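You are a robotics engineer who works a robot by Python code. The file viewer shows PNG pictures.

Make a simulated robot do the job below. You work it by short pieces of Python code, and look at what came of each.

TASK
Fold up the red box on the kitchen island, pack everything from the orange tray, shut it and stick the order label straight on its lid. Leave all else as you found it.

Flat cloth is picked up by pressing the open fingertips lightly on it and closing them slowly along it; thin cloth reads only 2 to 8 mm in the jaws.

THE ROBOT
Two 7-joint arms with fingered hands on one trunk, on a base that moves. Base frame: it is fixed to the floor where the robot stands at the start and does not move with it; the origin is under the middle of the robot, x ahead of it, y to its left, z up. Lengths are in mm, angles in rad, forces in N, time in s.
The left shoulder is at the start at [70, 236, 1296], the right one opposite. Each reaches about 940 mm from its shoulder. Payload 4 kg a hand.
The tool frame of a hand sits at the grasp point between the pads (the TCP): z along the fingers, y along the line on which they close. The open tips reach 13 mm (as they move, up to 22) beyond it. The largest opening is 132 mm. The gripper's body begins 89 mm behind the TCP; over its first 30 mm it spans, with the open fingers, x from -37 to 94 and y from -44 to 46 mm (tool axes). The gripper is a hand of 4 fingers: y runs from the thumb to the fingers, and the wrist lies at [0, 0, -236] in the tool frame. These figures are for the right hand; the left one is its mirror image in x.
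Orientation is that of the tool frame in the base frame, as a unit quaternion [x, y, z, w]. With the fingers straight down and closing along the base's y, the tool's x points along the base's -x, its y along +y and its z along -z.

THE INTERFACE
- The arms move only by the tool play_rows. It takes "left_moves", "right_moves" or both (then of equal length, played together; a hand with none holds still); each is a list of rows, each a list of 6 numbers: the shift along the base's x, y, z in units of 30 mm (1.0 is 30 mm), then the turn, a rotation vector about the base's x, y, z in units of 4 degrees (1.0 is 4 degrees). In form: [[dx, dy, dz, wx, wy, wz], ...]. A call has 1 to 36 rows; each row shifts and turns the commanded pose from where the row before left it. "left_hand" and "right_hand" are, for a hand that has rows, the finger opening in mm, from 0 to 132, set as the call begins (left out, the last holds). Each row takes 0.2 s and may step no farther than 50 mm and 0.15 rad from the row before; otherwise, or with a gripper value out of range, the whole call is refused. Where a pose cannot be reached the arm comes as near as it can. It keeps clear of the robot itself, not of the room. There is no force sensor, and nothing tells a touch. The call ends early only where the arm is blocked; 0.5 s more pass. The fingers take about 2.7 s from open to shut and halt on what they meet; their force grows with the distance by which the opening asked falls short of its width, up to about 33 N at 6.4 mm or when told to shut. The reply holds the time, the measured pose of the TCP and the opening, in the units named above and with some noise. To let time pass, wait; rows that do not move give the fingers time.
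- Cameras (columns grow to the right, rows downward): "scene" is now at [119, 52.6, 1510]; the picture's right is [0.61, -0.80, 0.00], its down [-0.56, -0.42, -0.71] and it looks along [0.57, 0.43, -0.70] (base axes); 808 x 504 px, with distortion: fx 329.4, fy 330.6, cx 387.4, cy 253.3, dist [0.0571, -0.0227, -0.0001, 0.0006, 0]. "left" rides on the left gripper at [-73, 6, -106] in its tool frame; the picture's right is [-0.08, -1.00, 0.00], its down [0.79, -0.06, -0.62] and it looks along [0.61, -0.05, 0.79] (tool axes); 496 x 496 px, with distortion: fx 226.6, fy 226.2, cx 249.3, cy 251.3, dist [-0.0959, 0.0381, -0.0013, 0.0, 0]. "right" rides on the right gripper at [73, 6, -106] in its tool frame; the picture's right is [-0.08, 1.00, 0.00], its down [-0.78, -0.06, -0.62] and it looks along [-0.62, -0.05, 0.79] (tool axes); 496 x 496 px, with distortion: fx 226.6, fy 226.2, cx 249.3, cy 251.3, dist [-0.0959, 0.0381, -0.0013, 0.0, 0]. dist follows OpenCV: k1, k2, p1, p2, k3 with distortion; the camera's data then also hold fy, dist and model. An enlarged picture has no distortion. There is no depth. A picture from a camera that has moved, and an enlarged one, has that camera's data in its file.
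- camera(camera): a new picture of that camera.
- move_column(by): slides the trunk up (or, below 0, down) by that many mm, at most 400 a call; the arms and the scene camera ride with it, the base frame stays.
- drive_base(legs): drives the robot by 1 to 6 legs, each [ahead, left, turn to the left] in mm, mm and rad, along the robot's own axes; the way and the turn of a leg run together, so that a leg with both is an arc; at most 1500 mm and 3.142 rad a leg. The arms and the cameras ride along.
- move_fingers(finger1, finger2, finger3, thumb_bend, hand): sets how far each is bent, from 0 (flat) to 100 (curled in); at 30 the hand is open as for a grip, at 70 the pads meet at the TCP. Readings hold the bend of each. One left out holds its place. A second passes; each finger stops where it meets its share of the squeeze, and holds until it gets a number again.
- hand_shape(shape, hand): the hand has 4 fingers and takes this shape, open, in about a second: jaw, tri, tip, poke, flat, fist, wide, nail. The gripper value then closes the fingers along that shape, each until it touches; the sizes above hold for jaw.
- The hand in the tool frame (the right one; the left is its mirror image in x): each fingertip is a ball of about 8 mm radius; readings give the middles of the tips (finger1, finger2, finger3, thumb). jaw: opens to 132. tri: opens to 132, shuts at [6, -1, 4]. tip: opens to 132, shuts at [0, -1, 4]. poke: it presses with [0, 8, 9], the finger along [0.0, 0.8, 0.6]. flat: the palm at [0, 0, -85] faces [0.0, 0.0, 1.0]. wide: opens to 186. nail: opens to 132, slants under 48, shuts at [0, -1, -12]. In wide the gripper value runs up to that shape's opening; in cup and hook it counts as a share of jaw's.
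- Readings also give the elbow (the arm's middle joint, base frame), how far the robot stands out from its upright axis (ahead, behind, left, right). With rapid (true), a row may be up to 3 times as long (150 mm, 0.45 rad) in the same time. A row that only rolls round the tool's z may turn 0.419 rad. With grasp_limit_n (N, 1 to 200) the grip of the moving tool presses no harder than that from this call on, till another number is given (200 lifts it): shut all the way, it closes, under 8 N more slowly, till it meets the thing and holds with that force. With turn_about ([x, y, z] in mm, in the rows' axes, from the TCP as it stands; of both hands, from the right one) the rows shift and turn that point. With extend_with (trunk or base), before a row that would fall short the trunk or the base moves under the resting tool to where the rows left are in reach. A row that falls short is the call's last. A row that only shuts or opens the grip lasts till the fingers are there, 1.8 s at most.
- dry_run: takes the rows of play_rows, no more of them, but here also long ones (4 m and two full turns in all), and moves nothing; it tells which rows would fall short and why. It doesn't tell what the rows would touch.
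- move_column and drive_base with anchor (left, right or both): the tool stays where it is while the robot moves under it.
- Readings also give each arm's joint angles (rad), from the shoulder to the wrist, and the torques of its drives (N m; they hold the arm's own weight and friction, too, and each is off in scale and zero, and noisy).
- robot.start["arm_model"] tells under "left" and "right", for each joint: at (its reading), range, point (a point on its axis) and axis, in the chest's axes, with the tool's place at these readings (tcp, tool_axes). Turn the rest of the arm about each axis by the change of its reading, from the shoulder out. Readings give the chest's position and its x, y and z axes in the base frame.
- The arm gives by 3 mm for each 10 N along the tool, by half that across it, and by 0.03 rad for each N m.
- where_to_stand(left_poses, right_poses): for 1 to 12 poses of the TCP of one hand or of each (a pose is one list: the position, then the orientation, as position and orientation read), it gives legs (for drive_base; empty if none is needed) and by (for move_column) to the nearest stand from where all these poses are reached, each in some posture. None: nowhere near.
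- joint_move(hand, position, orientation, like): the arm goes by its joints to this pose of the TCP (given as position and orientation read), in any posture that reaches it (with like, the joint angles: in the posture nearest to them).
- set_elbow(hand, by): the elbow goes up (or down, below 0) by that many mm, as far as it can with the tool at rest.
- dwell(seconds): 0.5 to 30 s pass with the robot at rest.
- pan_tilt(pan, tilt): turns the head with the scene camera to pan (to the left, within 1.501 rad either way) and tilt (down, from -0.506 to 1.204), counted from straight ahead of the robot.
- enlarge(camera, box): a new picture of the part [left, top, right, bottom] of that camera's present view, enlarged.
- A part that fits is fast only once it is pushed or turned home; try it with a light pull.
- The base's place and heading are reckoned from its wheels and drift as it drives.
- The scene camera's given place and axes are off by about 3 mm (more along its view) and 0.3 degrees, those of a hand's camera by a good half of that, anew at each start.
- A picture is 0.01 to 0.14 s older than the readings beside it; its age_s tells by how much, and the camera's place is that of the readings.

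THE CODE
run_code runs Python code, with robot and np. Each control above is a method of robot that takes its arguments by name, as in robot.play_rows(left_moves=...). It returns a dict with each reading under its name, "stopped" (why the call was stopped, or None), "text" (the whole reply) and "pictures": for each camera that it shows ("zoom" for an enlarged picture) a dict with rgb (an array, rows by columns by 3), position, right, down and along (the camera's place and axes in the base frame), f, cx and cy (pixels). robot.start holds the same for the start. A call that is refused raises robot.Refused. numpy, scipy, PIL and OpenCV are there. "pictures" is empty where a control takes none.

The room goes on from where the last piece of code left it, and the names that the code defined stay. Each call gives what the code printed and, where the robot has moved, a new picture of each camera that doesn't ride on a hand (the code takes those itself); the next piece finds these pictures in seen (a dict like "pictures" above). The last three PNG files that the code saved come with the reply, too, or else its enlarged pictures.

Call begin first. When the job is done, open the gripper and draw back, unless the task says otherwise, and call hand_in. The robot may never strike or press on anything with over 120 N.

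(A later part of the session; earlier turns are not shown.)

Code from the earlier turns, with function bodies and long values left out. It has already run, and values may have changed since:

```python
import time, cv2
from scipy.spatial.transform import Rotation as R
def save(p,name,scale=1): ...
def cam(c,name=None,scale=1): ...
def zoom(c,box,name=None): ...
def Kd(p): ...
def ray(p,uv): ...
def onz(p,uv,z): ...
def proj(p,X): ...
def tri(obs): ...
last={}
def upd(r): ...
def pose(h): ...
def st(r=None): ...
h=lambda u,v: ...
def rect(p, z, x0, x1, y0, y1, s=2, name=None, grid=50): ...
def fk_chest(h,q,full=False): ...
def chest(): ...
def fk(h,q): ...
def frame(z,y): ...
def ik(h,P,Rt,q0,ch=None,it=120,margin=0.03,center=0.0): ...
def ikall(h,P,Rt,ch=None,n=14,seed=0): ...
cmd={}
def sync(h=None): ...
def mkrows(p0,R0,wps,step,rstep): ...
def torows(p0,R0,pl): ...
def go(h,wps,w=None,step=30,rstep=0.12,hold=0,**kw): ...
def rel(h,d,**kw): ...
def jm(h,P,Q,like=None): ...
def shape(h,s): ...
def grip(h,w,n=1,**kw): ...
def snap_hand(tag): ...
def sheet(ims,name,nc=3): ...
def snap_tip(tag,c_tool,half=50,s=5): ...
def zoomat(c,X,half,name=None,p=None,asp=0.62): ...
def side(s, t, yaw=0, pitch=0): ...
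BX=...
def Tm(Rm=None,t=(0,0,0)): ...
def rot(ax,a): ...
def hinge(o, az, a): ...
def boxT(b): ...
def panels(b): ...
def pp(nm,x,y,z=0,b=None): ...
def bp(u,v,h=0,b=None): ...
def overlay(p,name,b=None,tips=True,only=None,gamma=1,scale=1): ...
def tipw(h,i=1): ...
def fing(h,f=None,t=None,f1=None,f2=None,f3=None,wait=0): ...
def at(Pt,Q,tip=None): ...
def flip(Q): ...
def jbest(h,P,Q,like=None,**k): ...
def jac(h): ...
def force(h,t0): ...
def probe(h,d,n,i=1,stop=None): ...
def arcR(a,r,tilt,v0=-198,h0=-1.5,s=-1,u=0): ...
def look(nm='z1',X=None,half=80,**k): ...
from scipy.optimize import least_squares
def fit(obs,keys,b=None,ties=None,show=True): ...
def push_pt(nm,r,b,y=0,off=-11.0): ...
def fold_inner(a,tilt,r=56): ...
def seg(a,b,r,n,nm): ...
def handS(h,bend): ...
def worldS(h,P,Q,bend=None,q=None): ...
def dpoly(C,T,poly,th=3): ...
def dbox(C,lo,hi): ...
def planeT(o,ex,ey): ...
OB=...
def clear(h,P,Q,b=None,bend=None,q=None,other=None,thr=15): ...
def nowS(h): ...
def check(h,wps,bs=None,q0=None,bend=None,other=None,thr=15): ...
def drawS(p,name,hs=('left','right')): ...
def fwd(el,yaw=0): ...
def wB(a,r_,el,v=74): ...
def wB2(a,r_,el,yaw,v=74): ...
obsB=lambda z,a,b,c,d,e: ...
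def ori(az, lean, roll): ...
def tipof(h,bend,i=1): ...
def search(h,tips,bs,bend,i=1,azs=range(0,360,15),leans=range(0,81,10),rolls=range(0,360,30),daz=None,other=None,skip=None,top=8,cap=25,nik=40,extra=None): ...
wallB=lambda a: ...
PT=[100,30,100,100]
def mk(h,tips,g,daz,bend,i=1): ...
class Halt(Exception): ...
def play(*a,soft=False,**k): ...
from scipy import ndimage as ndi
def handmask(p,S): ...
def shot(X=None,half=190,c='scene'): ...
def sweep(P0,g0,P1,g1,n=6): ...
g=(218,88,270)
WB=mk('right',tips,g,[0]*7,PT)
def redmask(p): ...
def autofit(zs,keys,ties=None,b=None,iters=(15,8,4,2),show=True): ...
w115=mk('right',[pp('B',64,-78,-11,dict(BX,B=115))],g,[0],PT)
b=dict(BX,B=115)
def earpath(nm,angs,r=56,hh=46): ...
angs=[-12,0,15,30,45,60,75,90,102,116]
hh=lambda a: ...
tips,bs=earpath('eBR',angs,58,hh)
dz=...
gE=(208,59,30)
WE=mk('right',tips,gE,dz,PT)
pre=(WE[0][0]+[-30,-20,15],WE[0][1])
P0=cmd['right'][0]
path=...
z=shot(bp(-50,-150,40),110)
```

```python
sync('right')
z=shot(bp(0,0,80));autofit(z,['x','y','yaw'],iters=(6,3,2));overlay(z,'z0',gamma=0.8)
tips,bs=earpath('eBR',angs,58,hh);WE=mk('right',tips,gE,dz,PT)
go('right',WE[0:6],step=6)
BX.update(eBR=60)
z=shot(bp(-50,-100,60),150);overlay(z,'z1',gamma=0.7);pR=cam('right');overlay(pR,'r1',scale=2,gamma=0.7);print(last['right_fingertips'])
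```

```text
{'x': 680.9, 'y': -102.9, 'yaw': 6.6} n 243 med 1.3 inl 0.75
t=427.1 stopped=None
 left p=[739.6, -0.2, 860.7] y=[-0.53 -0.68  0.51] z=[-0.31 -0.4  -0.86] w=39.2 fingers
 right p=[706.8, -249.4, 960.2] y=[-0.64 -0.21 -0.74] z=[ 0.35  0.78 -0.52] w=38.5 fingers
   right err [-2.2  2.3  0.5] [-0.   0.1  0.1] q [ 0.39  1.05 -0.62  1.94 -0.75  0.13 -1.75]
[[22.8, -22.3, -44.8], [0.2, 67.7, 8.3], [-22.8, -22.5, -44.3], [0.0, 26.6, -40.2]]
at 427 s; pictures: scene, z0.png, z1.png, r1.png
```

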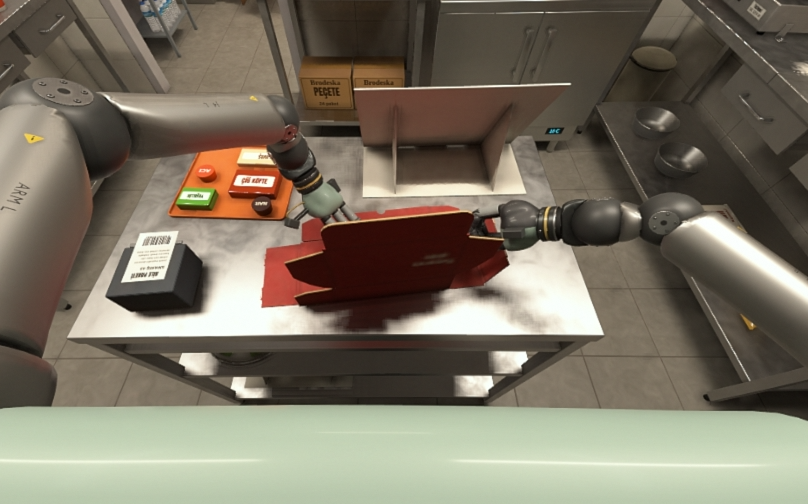

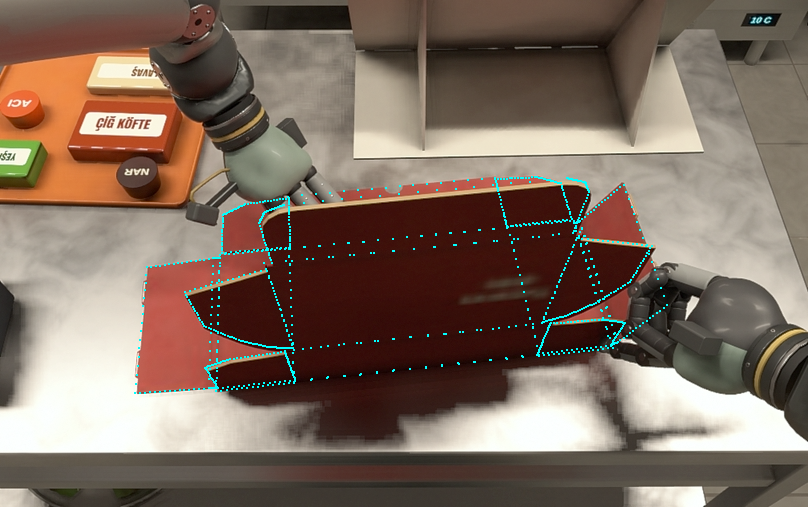

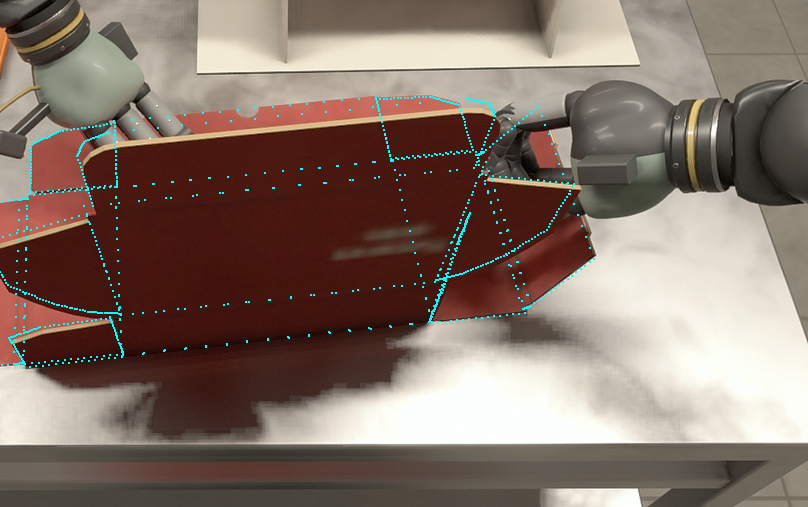

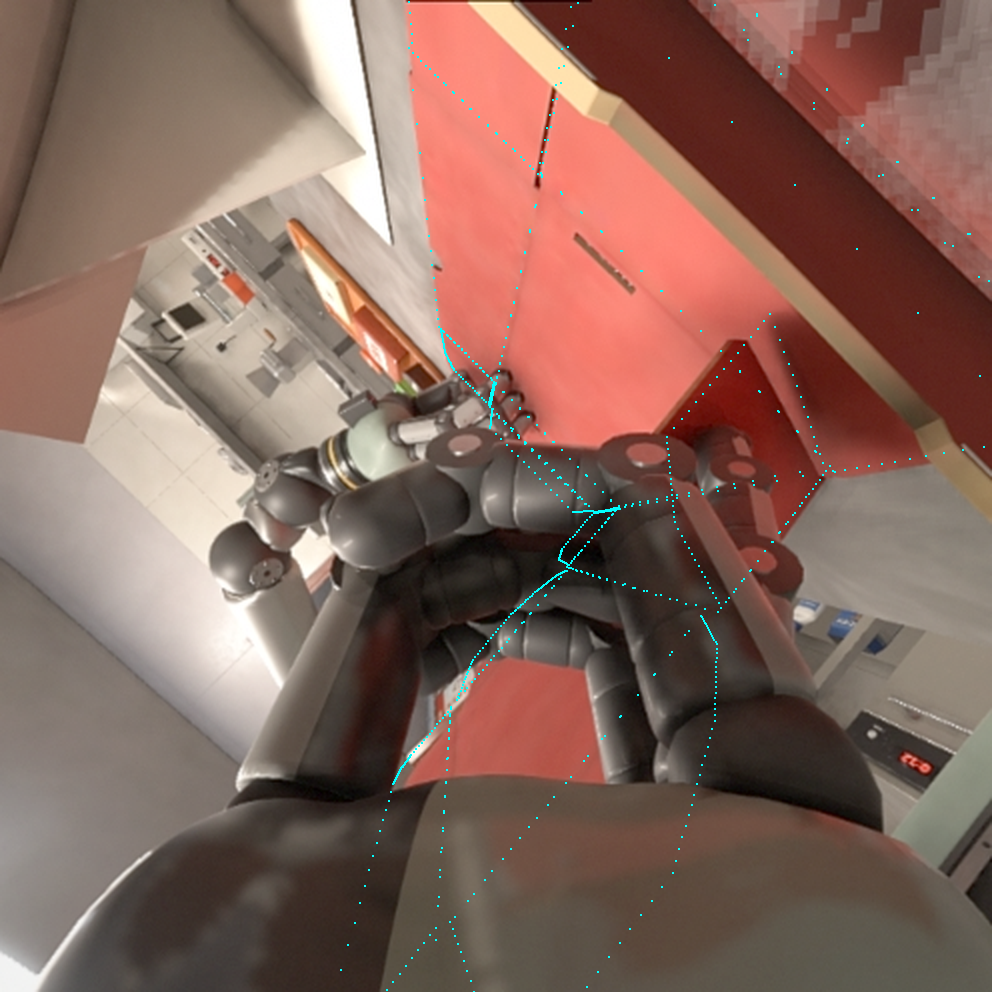

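```python
def ang_from_tip(nm,X,guess,off=-11):
    from scipy.optimize import brentq
    f=lambda a:(np.linalg.inv(panels(dict(BX,**{nm:a}))[nm][0])@np.r_[X,1])[2]-off
    return brentq(f,guess-50,guess+50)
print(ang_from_tip('eBR',tipw('right'),60))
go('right',WE[6:9],step=6,quiet=True);a=ang_from_tip('eBR',tipw('right'),102);print(a)
if a<111: go('right',WE[9],step=6,quiet=True);a=ang_from_tip('eBR',tipw('right'),110);print(a)
upd(robot.dwell(seconds=10))
BX['eBR']=a;pR=cam('right');overlay(pR,'r0',scale=2,gamma=0.7)
go('right',[WE[7],WE[6],WE[5],WE[4]],step=7,quiet=True)
BX['eBR']=88;pR=cam('right');overlay(pR,'r1',scale=2,gamma=0.7)
```

```text
66.61951586156641
107.61829403148279
121.93223182196864
at 445 s; pictures: scene, r0.png, r1.png
```

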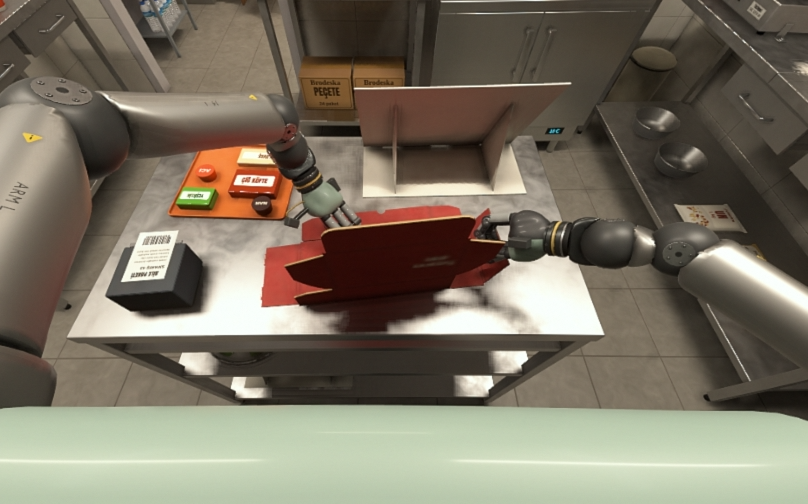

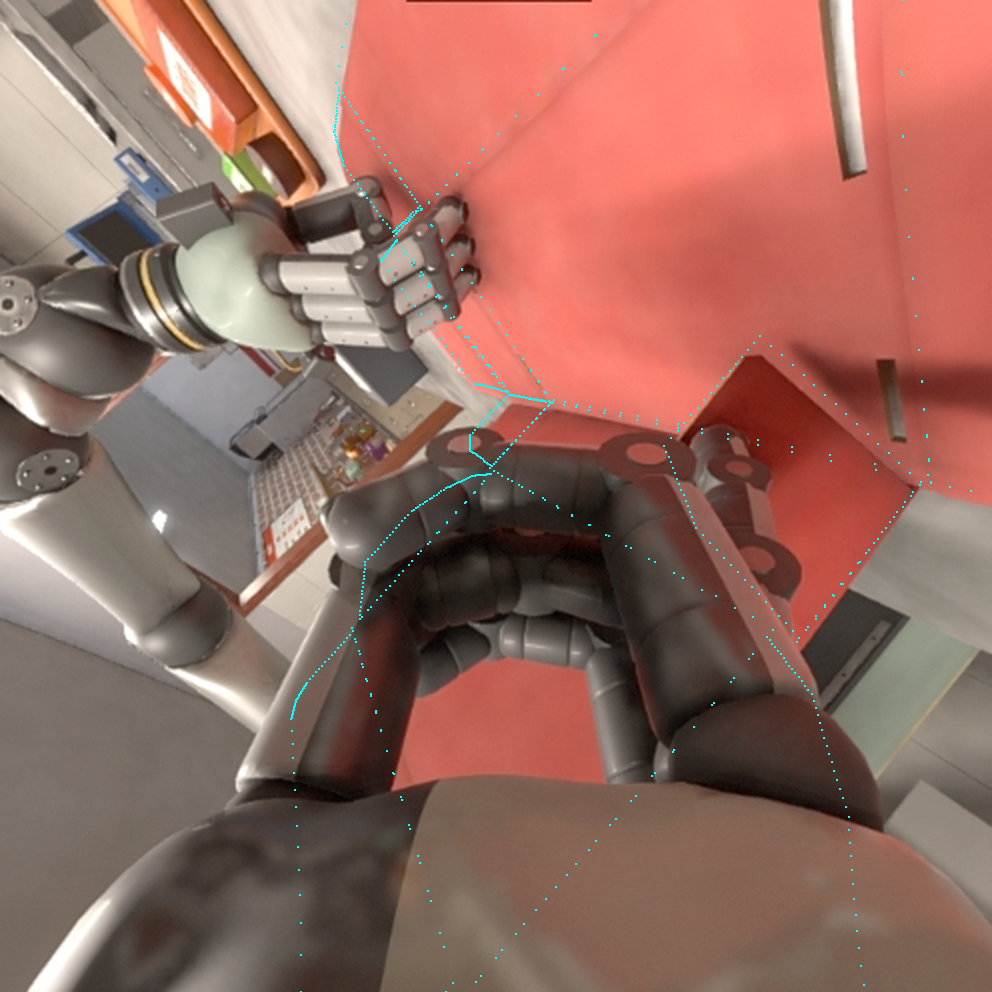

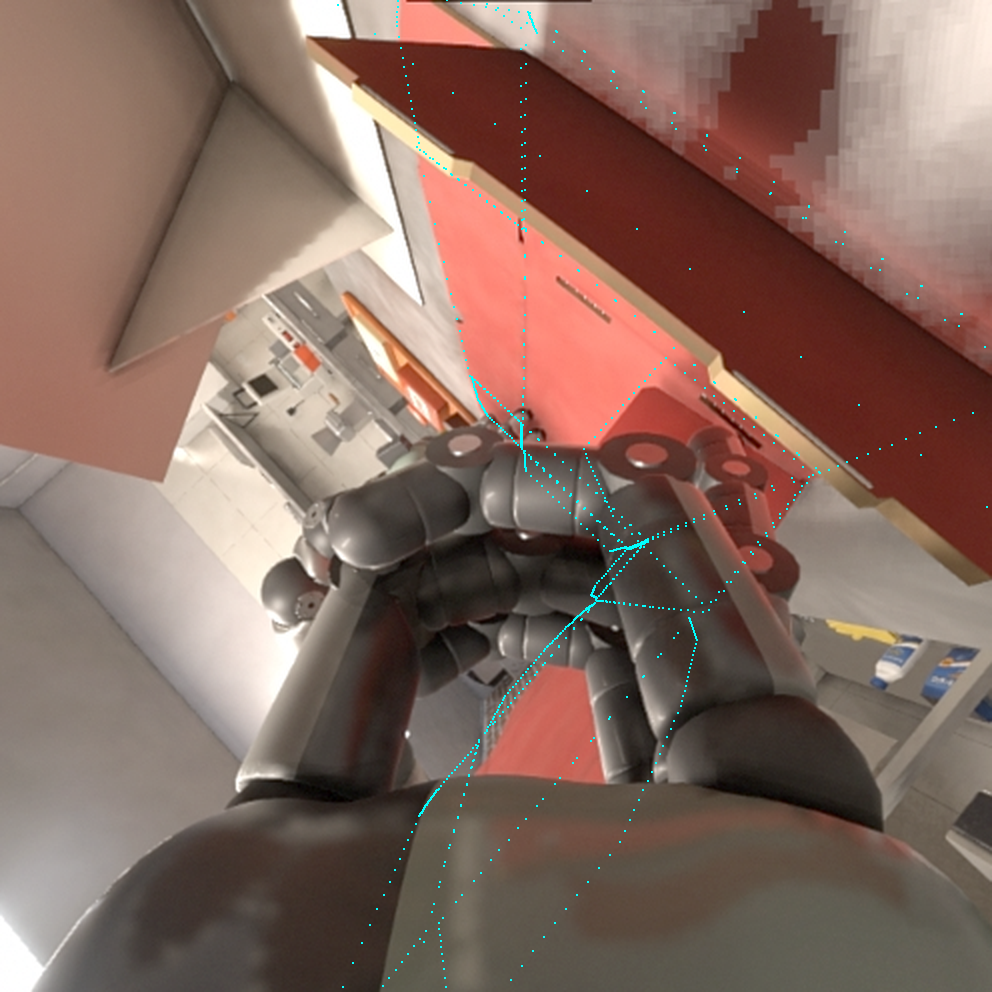

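```python
hf=lambda u,v:((u+.5)/2-.5,(v+.5)/2-.5)
fit([(pR,'eBR',(73.8,-3,-3),hf(643,389))],['eBR'])
rel('right',(0,-15,90),quiet=True)
z=shot(bp(0,0,80));autofit(z,['x','y','yaw','B'],iters=(6,3,2));overlay(z,'z0',gamma=0.8)
pR=cam('right');overlay(pR,'r1',scale=2,gamma=0.7)
CP=[60,60,60,100]
print('right hold');res=search('right',[bp(25,-30,8)],[BX],CP,azs=range(255,331,15),leans=(20,30),rolls=(180,),skip=('f1tip','f2tip','f3tip','f1d','f2d','f3d'),cap=9)
tips,bs=earpath('eBL',angs,58,hh)
print('left ear');res2=search('left',tips,bs,PT,azs=range(90,181,15),leans=range(40,91,10),daz=[-d for d in dz],top=8,cap=12,nik=60)
```

```text
{'eBR': 109.3} res mm [5.8 0. ]
{'x': 682.4, 'y': -103.2, 'yaw': 7.1, 'B': 83.8} n 257 med 1.03 inl 0.76
right hold
((270, 20, 180), np.float64(10.3), np.float64(0.54), array([ 1.57,  0.48, -2.02,  1.62, -0.8 ,  0.12,  1.15]))
((285, 20, 180), np.float64(19.3), np.float64(0.28), array([ 1.72,  0.34, -2.29,  1.53, -0.61,  0.36,  1.01]))
((285, 30, 180), np.float64(8.6), np.float64(0.27), array([ 1.66,  0.42, -2.29,  1.5 , -0.47,  0.46,  0.96]))
((270, 30, 180), np.float64(6.6), np.float64(0.56), array([ 1.51,  0.58, -2.01,  1.63, -0.65,  0.19,  1.06]))
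((300, 20, 180), np.float64(19.3), np.float64(0.14), array([ 1.76,  0.21, -2.42,  1.42, -0.52,  0.54,  0.83]))
((300, 30, 180), np.float64(8.6), np.float64(0.13), array([ 1.7 ,  0.27, -2.43,  1.34, -0.4 ,  0.69,  0.8 ]))
((330, 30, 180), np.float64(8.6), np.float64(0.08), array([ 1.42, -0.13, -2.23,  0.45, -1.38,  0.97, -0.48]))
((315, 20, 180), np.float64(19.3), np.float64(0.03), array([ 1.31,  0.24, -1.52,  1.03, -1.44,  0.14, -0.02]))
left ear
((150, 80, 330), np.float64(12.7), np.float64(0.24), array([ 0.81,  1.28, -1.57,  1.91,  0.16,  0.54, -1.67]))
((135, 70, 90), np.float64(14.7), np.float64(0.23), array([ 0.39,  1.3 , -1.14,  1.98, -0.32,  0.55,  2.17]))
((135, 80, 330), np.float64(8.5), np.float64(0.32), array([ 0.85,  1.18, -1.45,  1.73, -0.17,  0.81, -1.78]))
((165, 70, 300), np.float64(14.0), np.float64(0.17), array([ 0.85,  1.33, -1.65,  2.02,  0.19,  0.17, -1.09]))
((150, 70, 300), np.float64(10.2), np.float64(0.24), array([ 0.77,  1.24, -1.39,  1.86, -0.13,  0.45, -1.18]))
((120, 60, 90), np.float64(11.6), np.float64(0.14), array([ 0.82,  1.25, -1.37,  1.91, -0.71,  0.59,  2.04]))
((135, 70, 300), np.float64(5.9), np.float64(0.34), array([ 0.84,  1.1 , -1.3 ,  1.66, -0.48,  0.68, -1.37]))
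((150, 70, 330), np.float64(10.8), np.float64(0.13), array([ 0.56,  1.27, -1.11,  1.99, -0.22,  0.36, -1.72]))
at 446 s; pictures: scene, z0.png, r1.png
```

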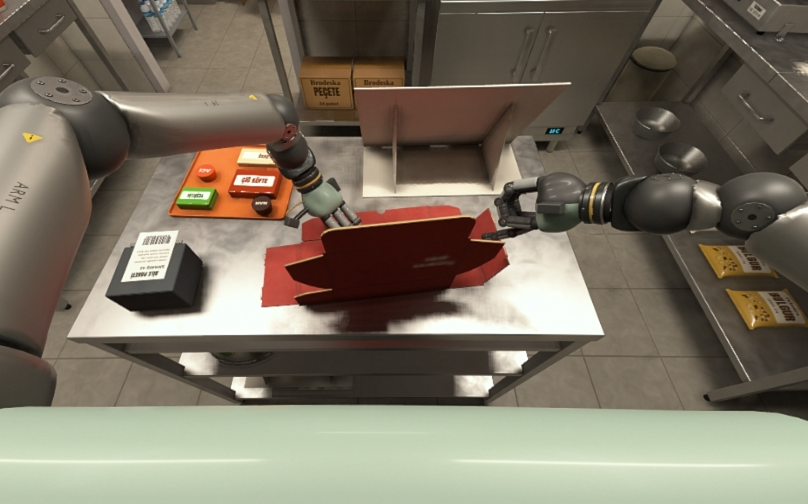

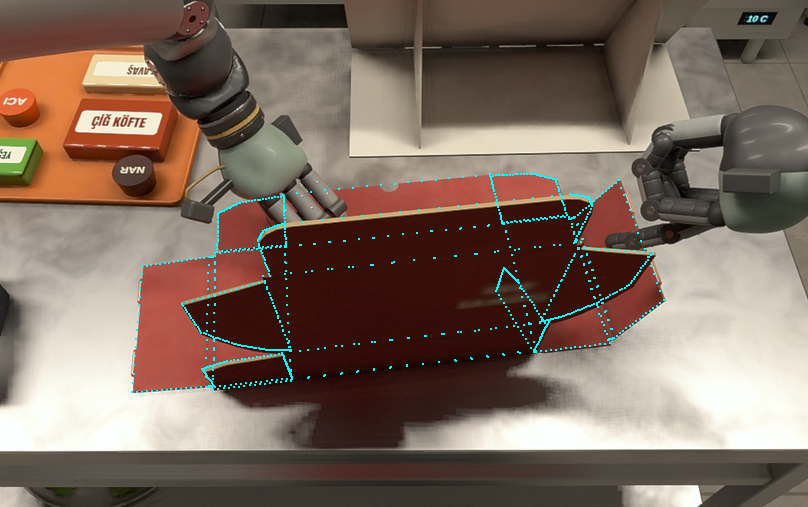

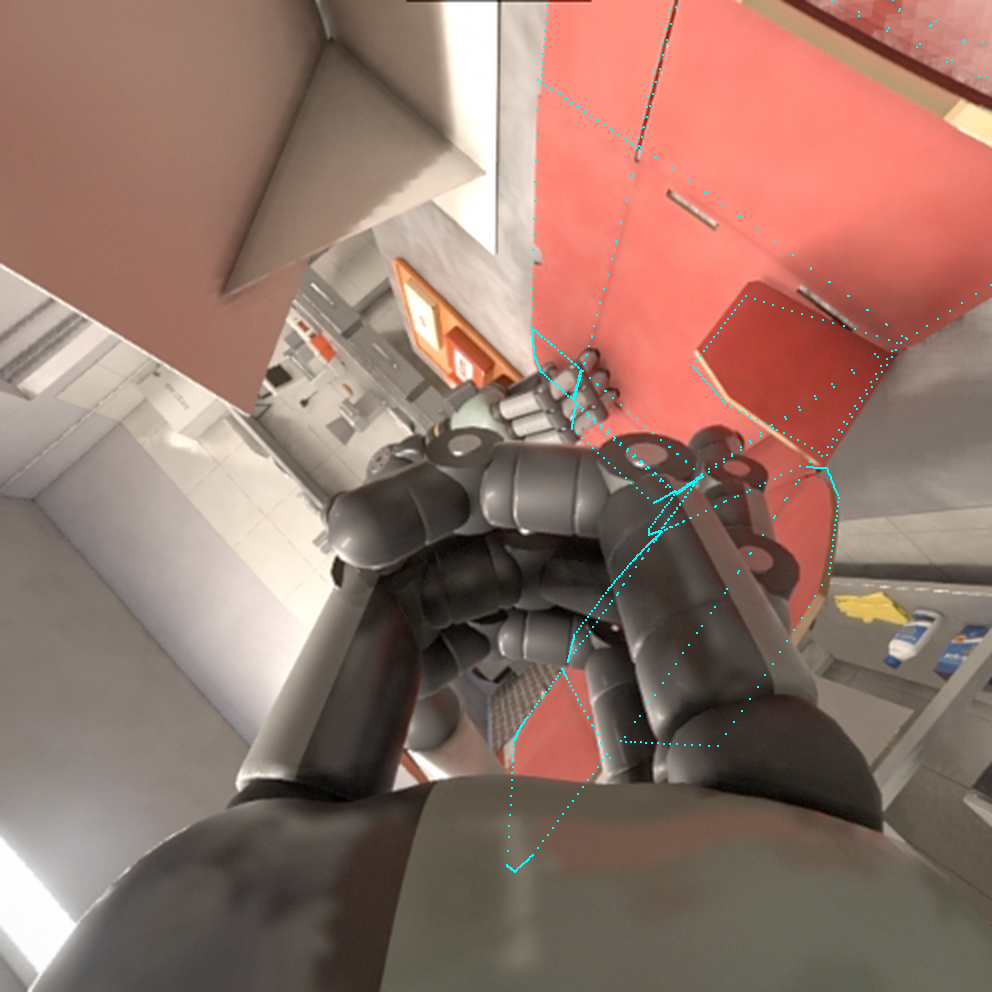

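```python
BX['eBR']=102
ERR=lambda h:(pose(h)[0]-cmd[h][0]).round(1)
gH=(283,25,180);wH=[at(bp(32,-10,h_),ori(*gH)) for h_ in(120,25,2.5)]
P0=cmd['right'][0]
pathR=sweep(P0,(236,59,30),(740,-330,1060),(270,40,100),3)+sweep((740,-330,1060),(270,40,100),(745,-250,1040),gH,3)+wH[:2]
gL=(150,62,330);WL=mk('left',tips,gL,[-d for d in dz],PT)
preL=(WL[0][0]+[-30,20,15],WL[0][1])
PL=cmd['left'][0]
pathL=[(PL+[5,15,60],cmd['left'][1])]+sweep(PL+[5,15,60],(52,30,180),(720,170,1030),(80,40,240),3)+sweep((720,170,1030),(80,40,240),(600,200,1030),(130,60,330),4)+[preL,WL[0]]
check('left',pathL,bend=PT,thr=25);check('left',WL,bs,q0=[0,1.2,-0.5,2.3,0,-0.4,-1.6],bend=PT,thr=20);check('right',pathR,bend=CP,thr=25)
```

```text
0 [745.  15. 917.] ik0/0.00 [ 1.64  0.4  -2.12  1.17 -1.    0.77  0.21] m0.45 | 
1 [737.  67. 954.] ik0/0.00 [ 1.73  0.61 -2.13  1.33 -0.95  0.8  -0.01] m0.43 | 
2 [728. 118. 992.] ik0/0.00 [ 1.83  0.8  -2.17  1.44 -0.91  0.83 -0.25] m0.39 | 
3 [ 720.  170. 1030.] ik0/0.00 [ 1.95  0.97 -2.24  1.51 -0.89  0.88 -0.52] m0.33 | 
4 [ 690.  178. 1030.] ik0/0.00 [ 1.98  1.22 -2.23  1.73 -0.78  0.74 -0.69] m0.34 | 
5 [ 660.  185. 1030.] ik0/0.00 [ 2.02  1.47 -2.25  1.93 -0.69  0.59 -0.93] m0.32 | 
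6 [ 630.  192. 1030.] ik0/0.00 [ 2.05  1.74 -2.26  2.11 -0.66  0.43 -1.25] m0.30 | 
7 [ 600.  200. 1030.] ik0/0.00 [ 2.02  2.02 -2.25  2.28 -0.61  0.28 -1.62] m0.24 | 
8 [569.  96. 959.] ik6/0.01 [ 1.27  1.44 -2.54  2.48  0.75 -0.36 -1.87] m0.03 | 
9 [599.  76. 944.] ik0/0.00 [ 1.27  1.28 -2.5   2.43  0.79 -0.47 -1.81] m0.07 | eBL/f2tip:12 dL/f3m:17 table/f2tip:17 L/f2tip:24
0 [599.  76. 944.] ik0/0.00 [-0.38  1.26 -0.61  2.44  0.31 -0.45 -1.89] m0.08 | eBL/f2tip:12 dL/f3m:17 table/f2tip:17
1 [611.  81. 946.] ik0/0.00 [-0.35  1.27 -0.59  2.42  0.27 -0.44 -1.84] m0.10 | eBL/f2tip:-0 eBL/f2m:9 L/f2tip:18 table/f2tip:19
2 [628.  78. 950.] ik0/0.00 [-0.24  1.32 -0.57  2.35  0.07 -0.31 -1.71] m0.16 | eBL/f2tip:0 eBL/f2m:10 L/f2tip:20
3 [644.  68. 955.] ik0/0.00 [-0.09  1.3  -0.54  2.26 -0.17 -0.12 -1.66] m0.26 | eBL/f2tip:0 eBL/f2m:12
4 [658.  55. 959.] ik0/0.00 [ 0.09  1.22 -0.55  2.15 -0.41  0.04 -1.69] m0.37 | eBL/f2tip:0
5 [669.  38. 963.] ik0/0.00 [ 0.28  1.12 -0.6   2.02 -0.64  0.18 -1.76] m0.49 | eBL/f2tip:0
6 [677.  19. 965.] ik0/0.00 [ 0.45  1.02 -0.67  1.9  -0.83  0.28 -1.86] m0.61 | eBL/f2tip:-0
7 [680.  -1. 967.] ik0/0.00 [ 0.59  0.93 -0.74  1.79 -0.97  0.35 -1.95] m0.50 | eBL/f2tip:-0
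8 [679. -17. 968.] ik0/0.00 [ 0.7   0.86 -0.81  1.69 -1.08  0.41 -2.04] m0.39 | eBL/f2tip:-0
9 [675. -35. 969.] ik0/0.00 [ 0.78  0.79 -0.88  1.61 -1.16  0.45 -2.12] m0.31 | eBL/f2tip:-0
0 [ 714. -301. 1051.] ik0/0.00 [ 0.61  1.12 -0.5   1.96 -1.07  0.21 -1.18] m0.40 | 
1 [ 727. -315. 1055.] ik0/0.00 [ 0.87  0.99 -0.61  1.72 -1.4   0.27 -1.01] m0.07 | 
2 [ 740. -330. 1060.] ik0/0.00 [ 1.31  0.96 -1.11  1.51 -1.44  0.43 -0.81] m0.03 | 
3 [ 742. -303. 1053.] ik0/0.00 [ 1.41  0.88 -1.25  1.51 -1.44  0.4  -0.34] m0.03 | 
4 [ 743. -277. 1047.] ik0/0.00 [ 1.5   0.79 -1.36  1.5  -1.44  0.38  0.14] m0.03 | 
5 [ 745. -250. 1040.] ik0/0.00 [ 1.56  0.69 -1.46  1.48 -1.44  0.35  0.6 ] m0.03 | 
6 [ 721. -133.  977.] ik0/0.00 [ 1.44  0.5  -1.48  1.53 -1.29  0.19  0.81] m0.18 | 
7 [ 721. -133.  882.] ik0/0.00 [ 1.31  0.46 -1.56  1.42 -1.15  0.12  0.7 ] m0.32 | base/f1tip:17 table/f1tip:20
at 446 s; pictures: none, as the robot has not moved
```

```python
go('left',pathL[:4],step=25,quiet=True);sync('left')
fing('left',f1=100,f2=30,f3=100,wait=1)
fing('right',f=60,wait=1.5)
go('right',pathR,step=25);sync('right');go('right',wH[2],step=5)
z=shot(bp(0,0,80));autofit(z,['x','y','yaw','B'],iters=(6,3,2))
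tips,bs=earpath('eBL',angs,58,hh)
gL=(141,64,330);dzL=[0,0,-5,-12,-20,-28,-36,-43,-50,-55];WL=mk('left',tips,gL,dzL,PT)
preL=(WL[0][0]+[-22,25,15],WL[0][1])
go('left',pathL[4:8]+[preL,WL[0]],step=25);print(ERR('left'))
check('left',WL,bs,bend=PT,thr=12,other=nowS('right'))
z=shot(bp(0,0,80));overlay(z,'z0',gamma=0.8)
```

```text
left bend [99.0, 30.0, 99.0, 100.0] [[-22.4, -21.9, -43.0], [-0.4, 73.9, 4.5], [23.2, -21.9, -43.4], [0.1, 22.4, -45.5]]
right bend [60.0, 60.0, 60.0, 100.0] [[22.9, 24.0, 5.2], [0.4, 25.2, 6.5], [-22.7, 24.4, 5.4], [0.1, 28.3, -35.9]]
t=462.0 stopped=None
 left p=[720.3, 172.9, 1031.3] y=[-0.92 -0.23  0.32] z=[-0.11 -0.63 -0.77] w=35.7 fingers
 right p=[721.1, -130.4, 880.1] y=[-0.21  0.88  0.42] z=[-0.1   0.41 -0.91] w=32.2 fingers
   right err [ 0.1  2.9 -2.2] [-0.1  0.   0.2] q [ 1.43  0.48 -1.76  1.49 -1.    0.2   0.79]
t=463.5 stopped=None
 left p=[720.2, 172.7, 1031.3] y=[-0.92 -0.23  0.32] z=[-0.11 -0.63 -0.77] w=35.5 fingers
 right p=[720.4, -131.6, 865.6] y=[-0.2   0.88  0.43] z=[-0.09  0.42 -0.9 ] w=32.0 fingers
   right err [-0.6  1.7  5.8] [ 0.6  0.  -0.2] q [ 1.4   0.48 -1.76  1.47 -0.98  0.2   0.77]
{'x': 682.6, 'y': -102.7, 'yaw': 7.0, 'B': 83.8} n 270 med 0.88 inl 0.74
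t=468.7 stopped=None
 left p=[600.9, 67.8, 944.4] y=[-0.61 -0.15 -0.78] z=[ 0.7  -0.57 -0.44] w=35.3 fingers
 right p=[719.8, -133.7, 866.4] y=[-0.2   0.88  0.43] z=[-0.1   0.42 -0.9 ] w=32.5 fingers
   left err [ 0.1 -4.  -0.7] [ 0.   0.1 -0. ] q [ 1.3   1.36 -2.41  2.4   0.56 -0.3  -1.76]
[ 0.1 -4.  -0.7]
0 [601.  72. 945.] ik0/0.00 [ 1.31  1.38 -2.41  2.39  0.54 -0.29 -1.75] m0.13 | eBL/f2tip:12
1 [612.  76. 946.] ik0/0.00 [ 1.34  1.38 -2.4   2.36  0.5  -0.28 -1.71] m0.15 | eBL/f2tip:-0
2 [628.  75. 951.] ik0/0.00 [ 1.42  1.4  -2.37  2.31  0.35 -0.18 -1.63] m0.20 | eBL/f2tip:-0
3 [644.  68. 956.] ik0/0.00 [ 1.49  1.37 -2.33  2.24  0.22 -0.05 -1.57] m0.24 | eBL/f2tip:0
4 [658.  56. 960.] ik0/0.00 [ 1.55  1.31 -2.3   2.15  0.12  0.1  -1.54] m0.27 | eBL/f2tip:0
5 [669.  41. 964.] ik0/0.00 [ 1.58  1.23 -2.28  2.06  0.06  0.24 -1.52] m0.29 | eBL/f2tip:0
6 [677.  23. 966.] ik0/0.00 [ 1.6   1.13 -2.26  1.96  0.02  0.38 -1.52] m0.31 | eBL/f2tip:0
7 [681.   4. 968.] ik0/0.00 [ 1.61  1.04 -2.25  1.88 -0.    0.48 -1.53] m0.32 | eBL/f2tip:0
8 [681. -13. 969.] ik0/0.00 [ 1.61  0.96 -2.24  1.81 -0.03  0.59 -1.55] m0.33 | eBL/f2tip:0
9 [678. -30. 969.] ik0/0.00 [ 1.61  0.89 -2.23  1.76 -0.04  0.65 -1.56] m0.33 | eBL/f2tip:0
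at 469 s; pictures: scene, z0.png
```

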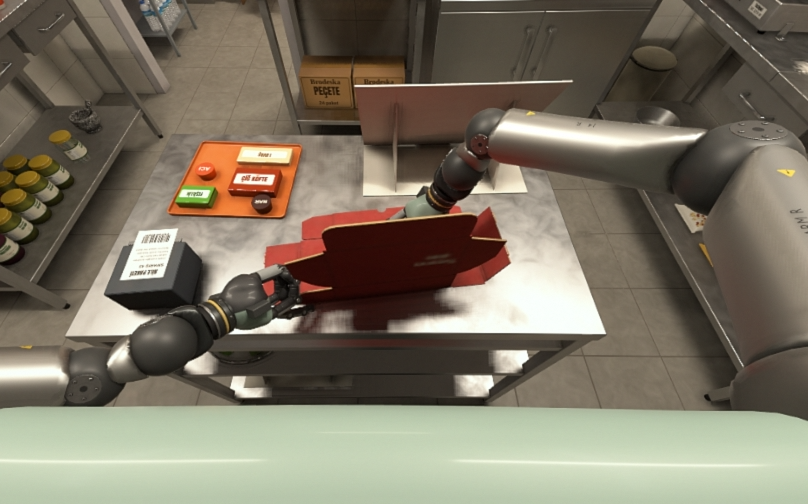

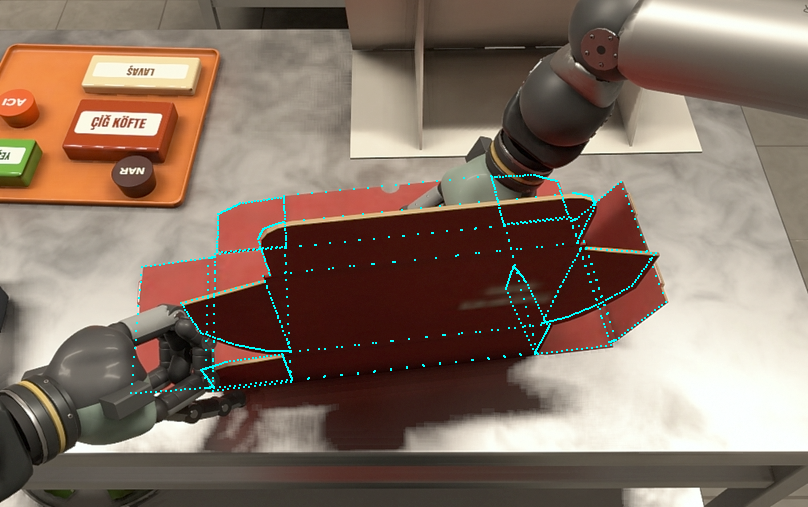

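```python
sync('left')
go('left',WL[0:6],step=6,quiet=True);print(ang_from_tip('eBL',tipw('left'),60))
go('left',WL[6:9],step=6,quiet=True);a=ang_from_tip('eBL',tipw('left'),102);print(a)
def lerp(w0,w1,t): return (w0[0]+(w1[0]-w0[0])*t,R.from_rotvec((w1[1]*w0[1].inv()).as_rotvec()*t)*w0[1])
if a<108: go('left',lerp(WL[8],WL[9],min(1,(110-a)/14)),step=6,quiet=True);a=ang_from_tip('eBL',tipw('left'),110);print(a)
BX['eBL']=a;pL=cam('left');overlay(pL,'l0',scale=2,gamma=0.7)
upd(robot.dwell(seconds=10))
go('left',[WL[7],WL[6],WL[5],WL[4]],step=7,quiet=True);rel('left',(0,15,80),quiet=True)
BX['eBL']=90;pL=cam('left');overlay(pL,'l1',scale=2,gamma=0.7)
```

```text
54.73320041070503
101.60868288590409
109.58325199834738
at 491 s; pictures: scene, l0.png, l1.png
```

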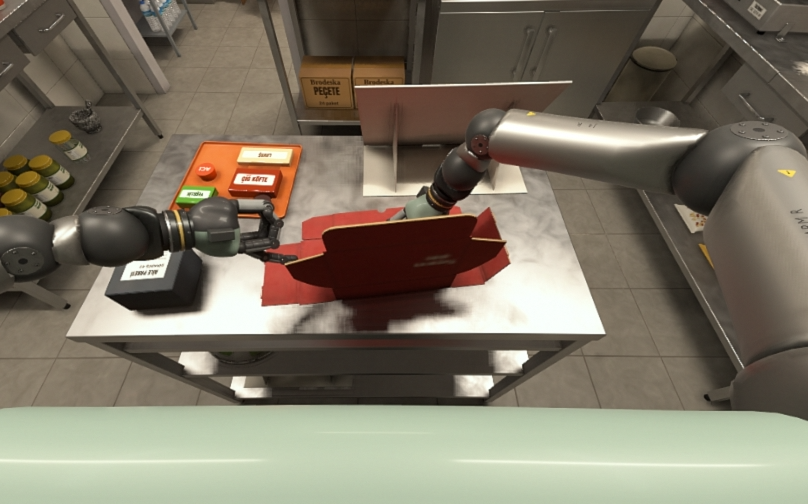

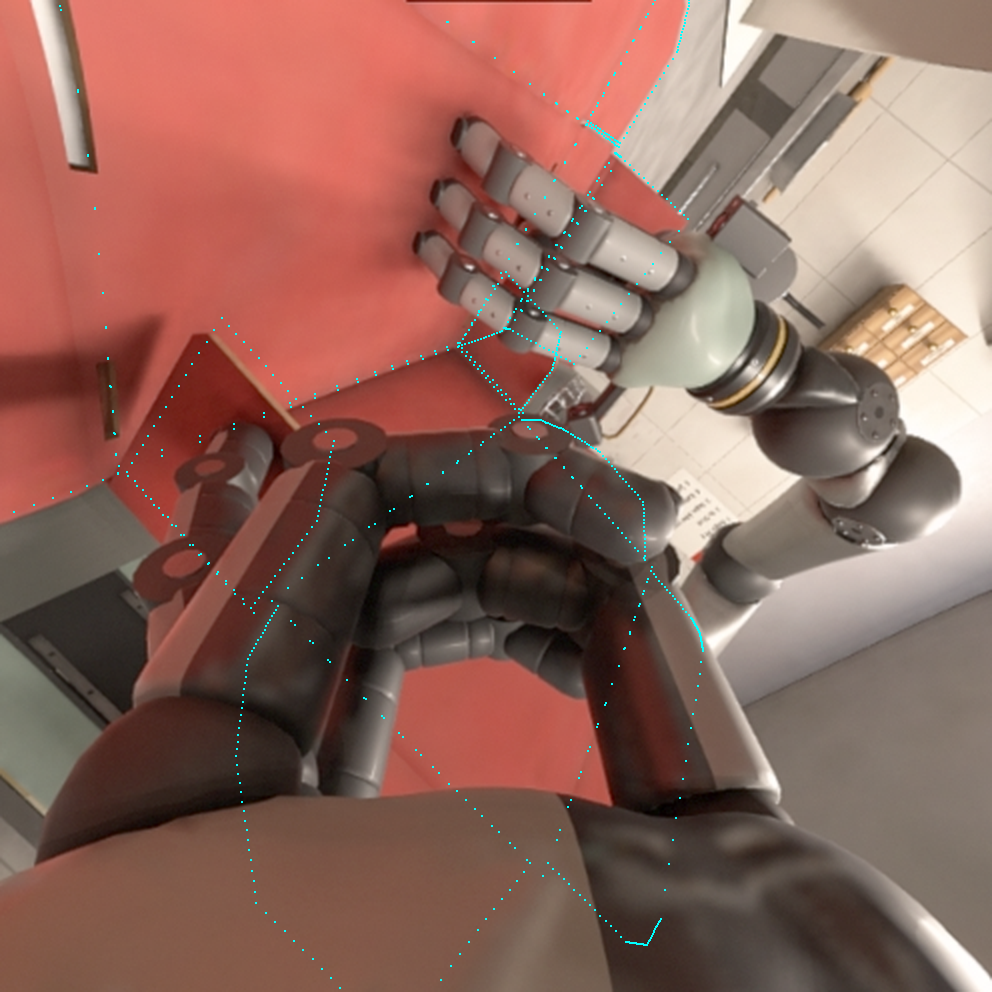

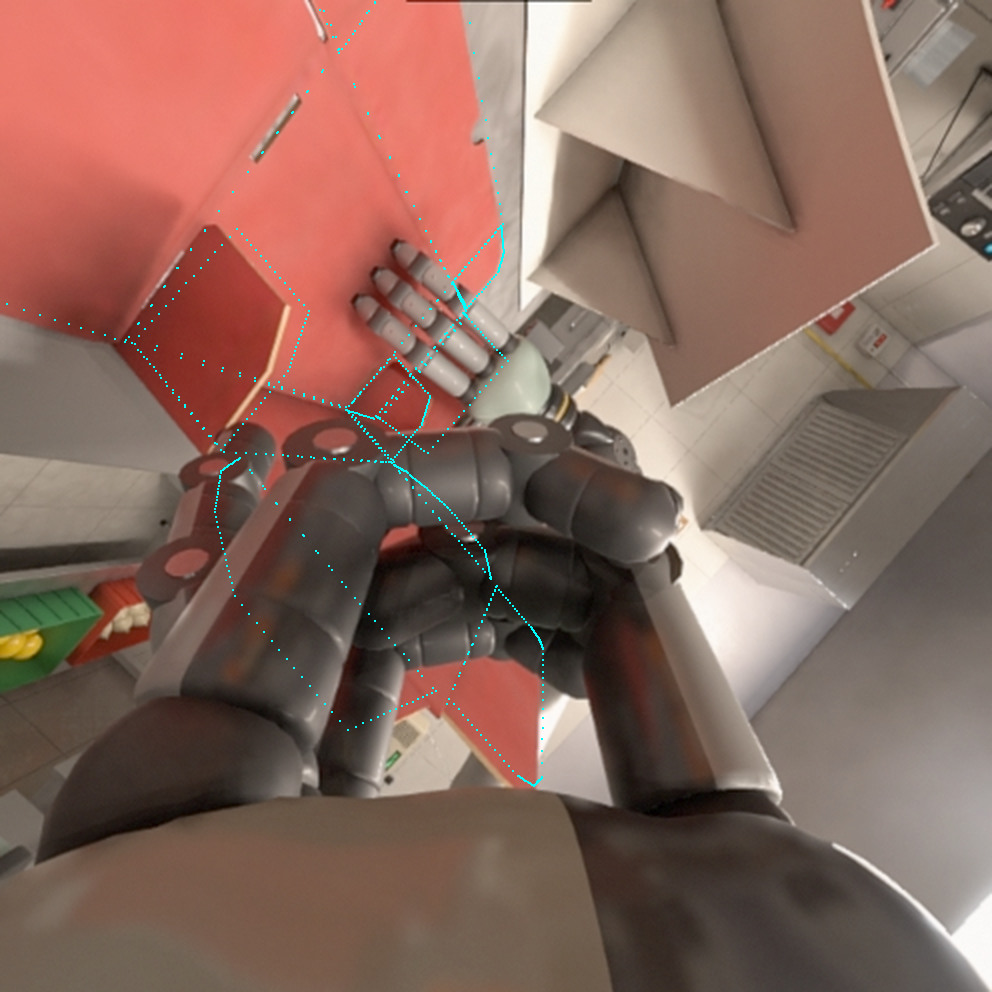

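```python
BX['eBL']=88
rel('right',(3,-10,60),quiet=True);sync('right')
P0=cmd['right'][0]
go('right',sweep(P0,gH,(745,-260,1050),(283,20,150),2)+sweep((745,-260,1050),(283,20,150),(740,-360,1060),(277,28,0),4),step=30)
PL=cmd['left'][0]
go('left',sweep(PL,(121,64,330),(600,260,1130),(130,50,330),3),step=30)
shape('right','jaw');grip('right',70,quiet=True)
r=upd(robot.drive_base(legs=[[-110,0,0]]));sync();st();print(last['robot x, y, heading'])
upd(robot.pan_tilt(pan=0,tilt=0.95))
z=shot(bp(0,0,80),170);autofit(z,['x','y','yaw','B','R1'],{'R2':'R1'},iters=(10,6,3,2));overlay(z,'z0',gamma=0.8)
```

```text
t=498.2 stopped=None
 left p=[655.2, 73.1, 1037.6] y=[-0.63  0.07 -0.78] z=[ 0.46 -0.77 -0.44] w=35.6 fingers
 right p=[739.6, -361.0, 1059.2] y=[ 0.11 -0.88 -0.47] z=[-0.06  0.46 -0.89] w=33.0 fingers
   right err [-0.4 -1.  -0.8] [-0.3  0.  -0. ] q [ 2.1   0.87 -2.24  1.59 -0.99  0.72 -2.46]
t=501.2 stopped=None
 left p=[598.3, 262.0, 1128.9] y=[-0.74  0.1  -0.67] z=[ 0.49 -0.59 -0.64] w=35.6 fingers
 right p=[739.4, -360.5, 1059.5] y=[ 0.11 -0.88 -0.47] z=[-0.06  0.46 -0.89] w=32.2 fingers
   left err [-1.7  2.  -1.1] [-0.5 -0.2 -0. ] q [ 1.57  1.96 -1.4   2.26 -0.87  0.5  -1.35]
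t=505.4 stopped=None
 left p=[489.3, 263.0, 1129.4] y=[-0.74  0.11 -0.66] z=[ 0.49 -0.59 -0.64] w=35.2 fingers
 right p=[630.9, -358.8, 1059.6] y=[ 0.11 -0.88 -0.47] z=[-0.06  0.46 -0.89] w=69.7 jaw
[73.0, -101.7, 0.001]
{'x': 682.3, 'y': -103.3, 'yaw': 6.9, 'B': 83.5, 'R1': 31.4} n 301 med 0.73 inl 0.83
at 506 s; pictures: scene, z0.png
```

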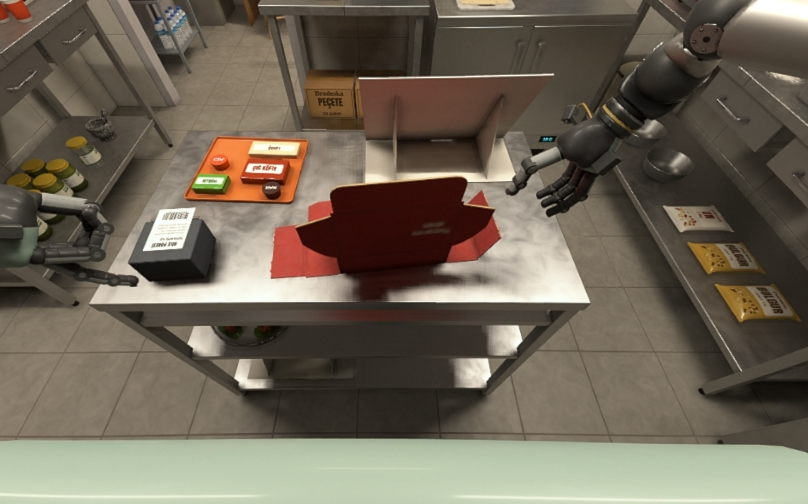

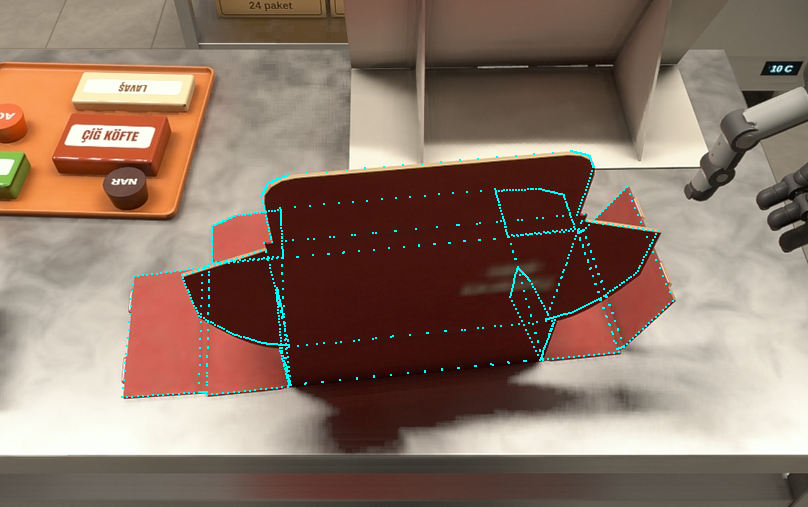

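```python
def pinchpose(nm,x,y,b=None,sgn=-1):
    T=panels(b or BX)[nm][0];return (T@np.array([x,y,-1.5,1]))[:3],frame(-T[:3,0],sgn*T[:3,2])
b0=dict(BX);G0=pinchpose('R2',48,0)
b1=dict(BX,R1=44,R2=44)
seq=[b0,b1,dict(b1,x=630,y=-112,yaw=0),dict(b1,x=595,y=-120,yaw=-10)]+[dict(b1,x=592,y=-122,yaw=a) for a in(-30,-50,-70,-90,-110,-130,-150)]+[dict(b1,x=605,y=-130,yaw=-168),dict(b1,x=620,y=-135,yaw=-180)]
WR=[pinchpose('R2',48,0,b) for b in seq]
up=(G0[0]-G0[1].apply([0,0,70]),G0[1])
qs=check('right',[up]+WR,[b0]+seq,bend=[68,68,68,68],thr=20)
print(clear('left',*pose('left'),seq[-2],thr=100),clear('left',*pose('left'),seq[6],thr=100),clear('left',*pose('left'),seq[8],thr=100))
for b in seq:
    P=panels(b);pts=np.vstack([[(T@[*xy,0,1])[:3] for xy in poly] for T,poly in P.values()])
    print(round(b['yaw']),{k:round(dbox(pts,*v).min()) for k,v in OB.items() if k!='table'})
```

```text
0 [ 713. -357.  970.] ik0/0.00 [ 1.83  0.61 -2.29  1.13 -0.84  0.84 -2.54] m0.27 | 
1 [ 709. -325.  908.] ik0/0.00 [ 1.7   0.57 -2.24  1.13 -0.76  0.75 -2.49] m0.32 | R2/f2tip:2
2 [ 707. -304.  915.] ik0/0.00 [ 1.81  0.35 -2.31  1.25 -0.98  0.43 -2.32] m0.26 | R2/f3tip:2
3 [ 630. -314.  915.] ik0/0.00 [ 1.86  0.55 -2.25  1.63 -1.01  0.24 -2.08] m0.32 | R2/f3tip:2
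4 [ 560. -319.  915.] ik0/0.00 [ 1.89  0.69 -2.22  1.92 -1.04  0.09 -1.8 ] m0.35 | R2/f2tip:2
5 [ 491. -297.  915.] ik0/0.00 [ 1.87  0.73 -2.17  2.17 -1.09 -0.04 -1.26] m0.35 | R2/f2tip:2
6 [ 437. -252.  915.] ik0/0.00 [ 1.82  0.62 -2.11  2.32 -1.13 -0.13 -0.65] m0.19 | R2/f1tip:2
7 [ 402. -191.  915.] ik0/0.00 [ 1.77  0.39 -2.03  2.35 -1.17 -0.16 -0.03] m0.16 | R2/f3tip:2
8 [ 390. -122.  915.] ik0/0.00 [ 1.73  0.16 -1.94  2.25 -1.22 -0.12  0.47] m0.25 | R2/f3tip:2
9 [402. -53. 915.] ik0/0.00 [ 1.7  -0.02 -1.88  2.03 -1.26 -0.05  0.81] m0.21 | R2/f1tip:2
10 [437.   8. 915.] ik0/0.00 [ 1.67 -0.16 -1.85  1.74 -1.29  0.03  1.02] m0.17 | R2/f1tip:2
11 [491.  53. 915.] ik0/0.00 [ 1.64 -0.28 -1.85  1.39 -1.32  0.11  1.15] m0.12 | R2/f2tip:2
12 [563.  68. 915.] ik1/0.00 [ 1.54 -0.37 -1.76  0.94 -1.44  0.06  1.11] m0.03 | R2/f1tip:2
13 [620.  67. 915.] ik14/0.05 [ 1.5  -0.37 -1.7   0.74 -1.44  0.01  1.11] m0.03 | R2/f2tip:2
  
7 {'printer': 119, 'tray': 42, 'ebase': 29}
7 {'printer': 119, 'tray': 42, 'ebase': 29}
0 {'printer': 134, 'tray': 76, 'ebase': 95}
-10 {'printer': 134, 'tray': 91, 'ebase': 112}
-30 {'printer': 145, 'tray': 69, 'ebase': 74}
-50 {'printer': 190, 'tray': 62, 'ebase': 45}
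-70 {'printer': 276, 'tray': 105, 'ebase': 4}
-90 {'printer': 330, 'tray': 188, 'ebase': 12}
-110 {'printer': 296, 'tray': 240, 'ebase': 4}
-130 {'printer': 243, 'tray': 279, 'ebase': 29}
-150 {'printer': 206, 'tray': 234, 'ebase': 86}
-168 {'printer': 213, 'tray': 176, 'ebase': 144}
-180 {'printer': 228, 'tray': 135, 'ebase': 177}
at 506 s; pictures: none, as the robot has not moved
```

```python
seq=[b0,b1,dict(b1,x=630,y=-115,yaw=0),dict(b1,x=595,y=-130,yaw=-10)]+[dict(b1,x=x_,y=y_,yaw=a) for a,x_,y_ in((-30,585,-140),(-50,578,-150),(-70,574,-155),(-90,574,-160),(-110,574,-165),(-130,578,-170),(-150,585,-175),(-168,596,-180),(-180,606,-180))]
WR=[pinchpose('R2',48,0,b) for b in seq]
qs=check('right',WR[5:],seq[5:],q0=[1.8,0.6,-2.1,2.3,-1.1,-0.1,-0.65],bend=[68,68,68,68],thr=1)
grip('right',50,quiet=True)
go('right',[(up[0]+[0,-5,30],up[1]),up],step=25);sync('right');go('right',WR[0],step=12)
grip('right',0,n=2,grasp_limit_n=15);print(last['right_fingertips'])
go('right',WR[1:4],step=8)
BX.update(seq[3]);z=shot(bp(0,0,80),190);overlay(z,'z0',gamma=0.8)
```

```text
0 [ 423. -280.  915.] ik0/0.00 [ 1.84  0.71 -2.15  2.38 -1.13 -0.16 -0.69] m0.13 | 
1 [ 384. -224.  915.] ik0/0.00 [ 1.79  0.48 -2.07  2.45 -1.16 -0.21 -0.04] m0.06 | 
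2 [ 372. -160.  915.] ik0/0.00 [ 1.75  0.24 -1.99  2.37 -1.2  -0.17  0.5 ] m0.14 | 
3 [384. -96. 915.] ik0/0.00 [ 1.72  0.06 -1.92  2.19 -1.23 -0.09  0.86] m0.24 | 
4 [423. -40. 915.] ik0/0.00 [ 1.7  -0.05 -1.89  1.93 -1.26 -0.01  1.08] m0.21 | 
5 [484.   0. 915.] ik0/0.00 [ 1.67 -0.13 -1.88  1.61 -1.28  0.08  1.22] m0.18 | 
6 [554.  18. 915.] ik0/0.00 [ 1.65 -0.21 -1.9   1.27 -1.3   0.16  1.28] m0.16 | 
7 [606.  22. 915.] ik0/0.00 [ 1.63 -0.3  -1.94  0.96 -1.32  0.25  1.28] m0.10 | 
t=509.9 stopped=None
 left p=[489.7, 263.2, 1129.3] y=[-0.74  0.11 -0.66] z=[ 0.49 -0.59 -0.64] w=35.4 fingers
 right p=[714.4, -357.7, 969.3] y=[ 0.11 -0.88 -0.46] z=[-0.05  0.45 -0.89] w=50.3 jaw
   right err [ 1.3 -0.6 -1. ] [-0.1 -0.2  0.3] q [ 1.83  0.62 -2.28  1.15 -0.85  0.83 -2.55]
t=511.7 stopped=None
 left p=[489.7, 263.2, 1129.3] y=[-0.74  0.11 -0.66] z=[ 0.49 -0.59 -0.64] w=35.6 fingers
 right p=[709.3, -324.9, 907.0] y=[ 0.1  -0.88 -0.46] z=[-0.05  0.45 -0.89] w=50.3 jaw
   right err [ 0.   0.3 -1.1] [-0.  -0.1 -0.2] q [ 1.7   0.59 -2.23  1.16 -0.76  0.72 -2.49]
t=514.2 stopped=None
 left p=[489.7, 263.2, 1129.3] y=[-0.74  0.11 -0.66] z=[ 0.49 -0.59 -0.64] w=35.6 fingers
 right p=[709.2, -324.9, 907.0] y=[ 0.1  -0.88 -0.46] z=[-0.05  0.45 -0.89] w=0.1 jaw
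   right err [-0.1  0.3 -1.1] [-0.  -0.1 -0.2] q [ 1.7   0.59 -2.23  1.16 -0.76  0.72 -2.49]
[[23.0, 5.1, 4.8], [-0.1, 6.0, 4.1], [-23.3, 5.3, 6.8], [0.1, -9.5, 3.1]]
t=519.3 stopped=None
 left p=[489.6, 263.2, 1129.3] y=[-0.74  0.11 -0.66] z=[ 0.49 -0.59 -0.64] w=35.2 fingers
 right p=[558.6, -328.5, 915.0] y=[-0.18 -0.98 -0.04] z=[ 0.    0.04 -1.  ] w=0.1 jaw
   right err [-1.3  0.7  0.4] [ 0.2  0.2 -0.1] q [ 1.82  0.76 -2.12  1.92 -1.12  0.05 -1.84]
at 519 s; pictures: scene, z0.png
```

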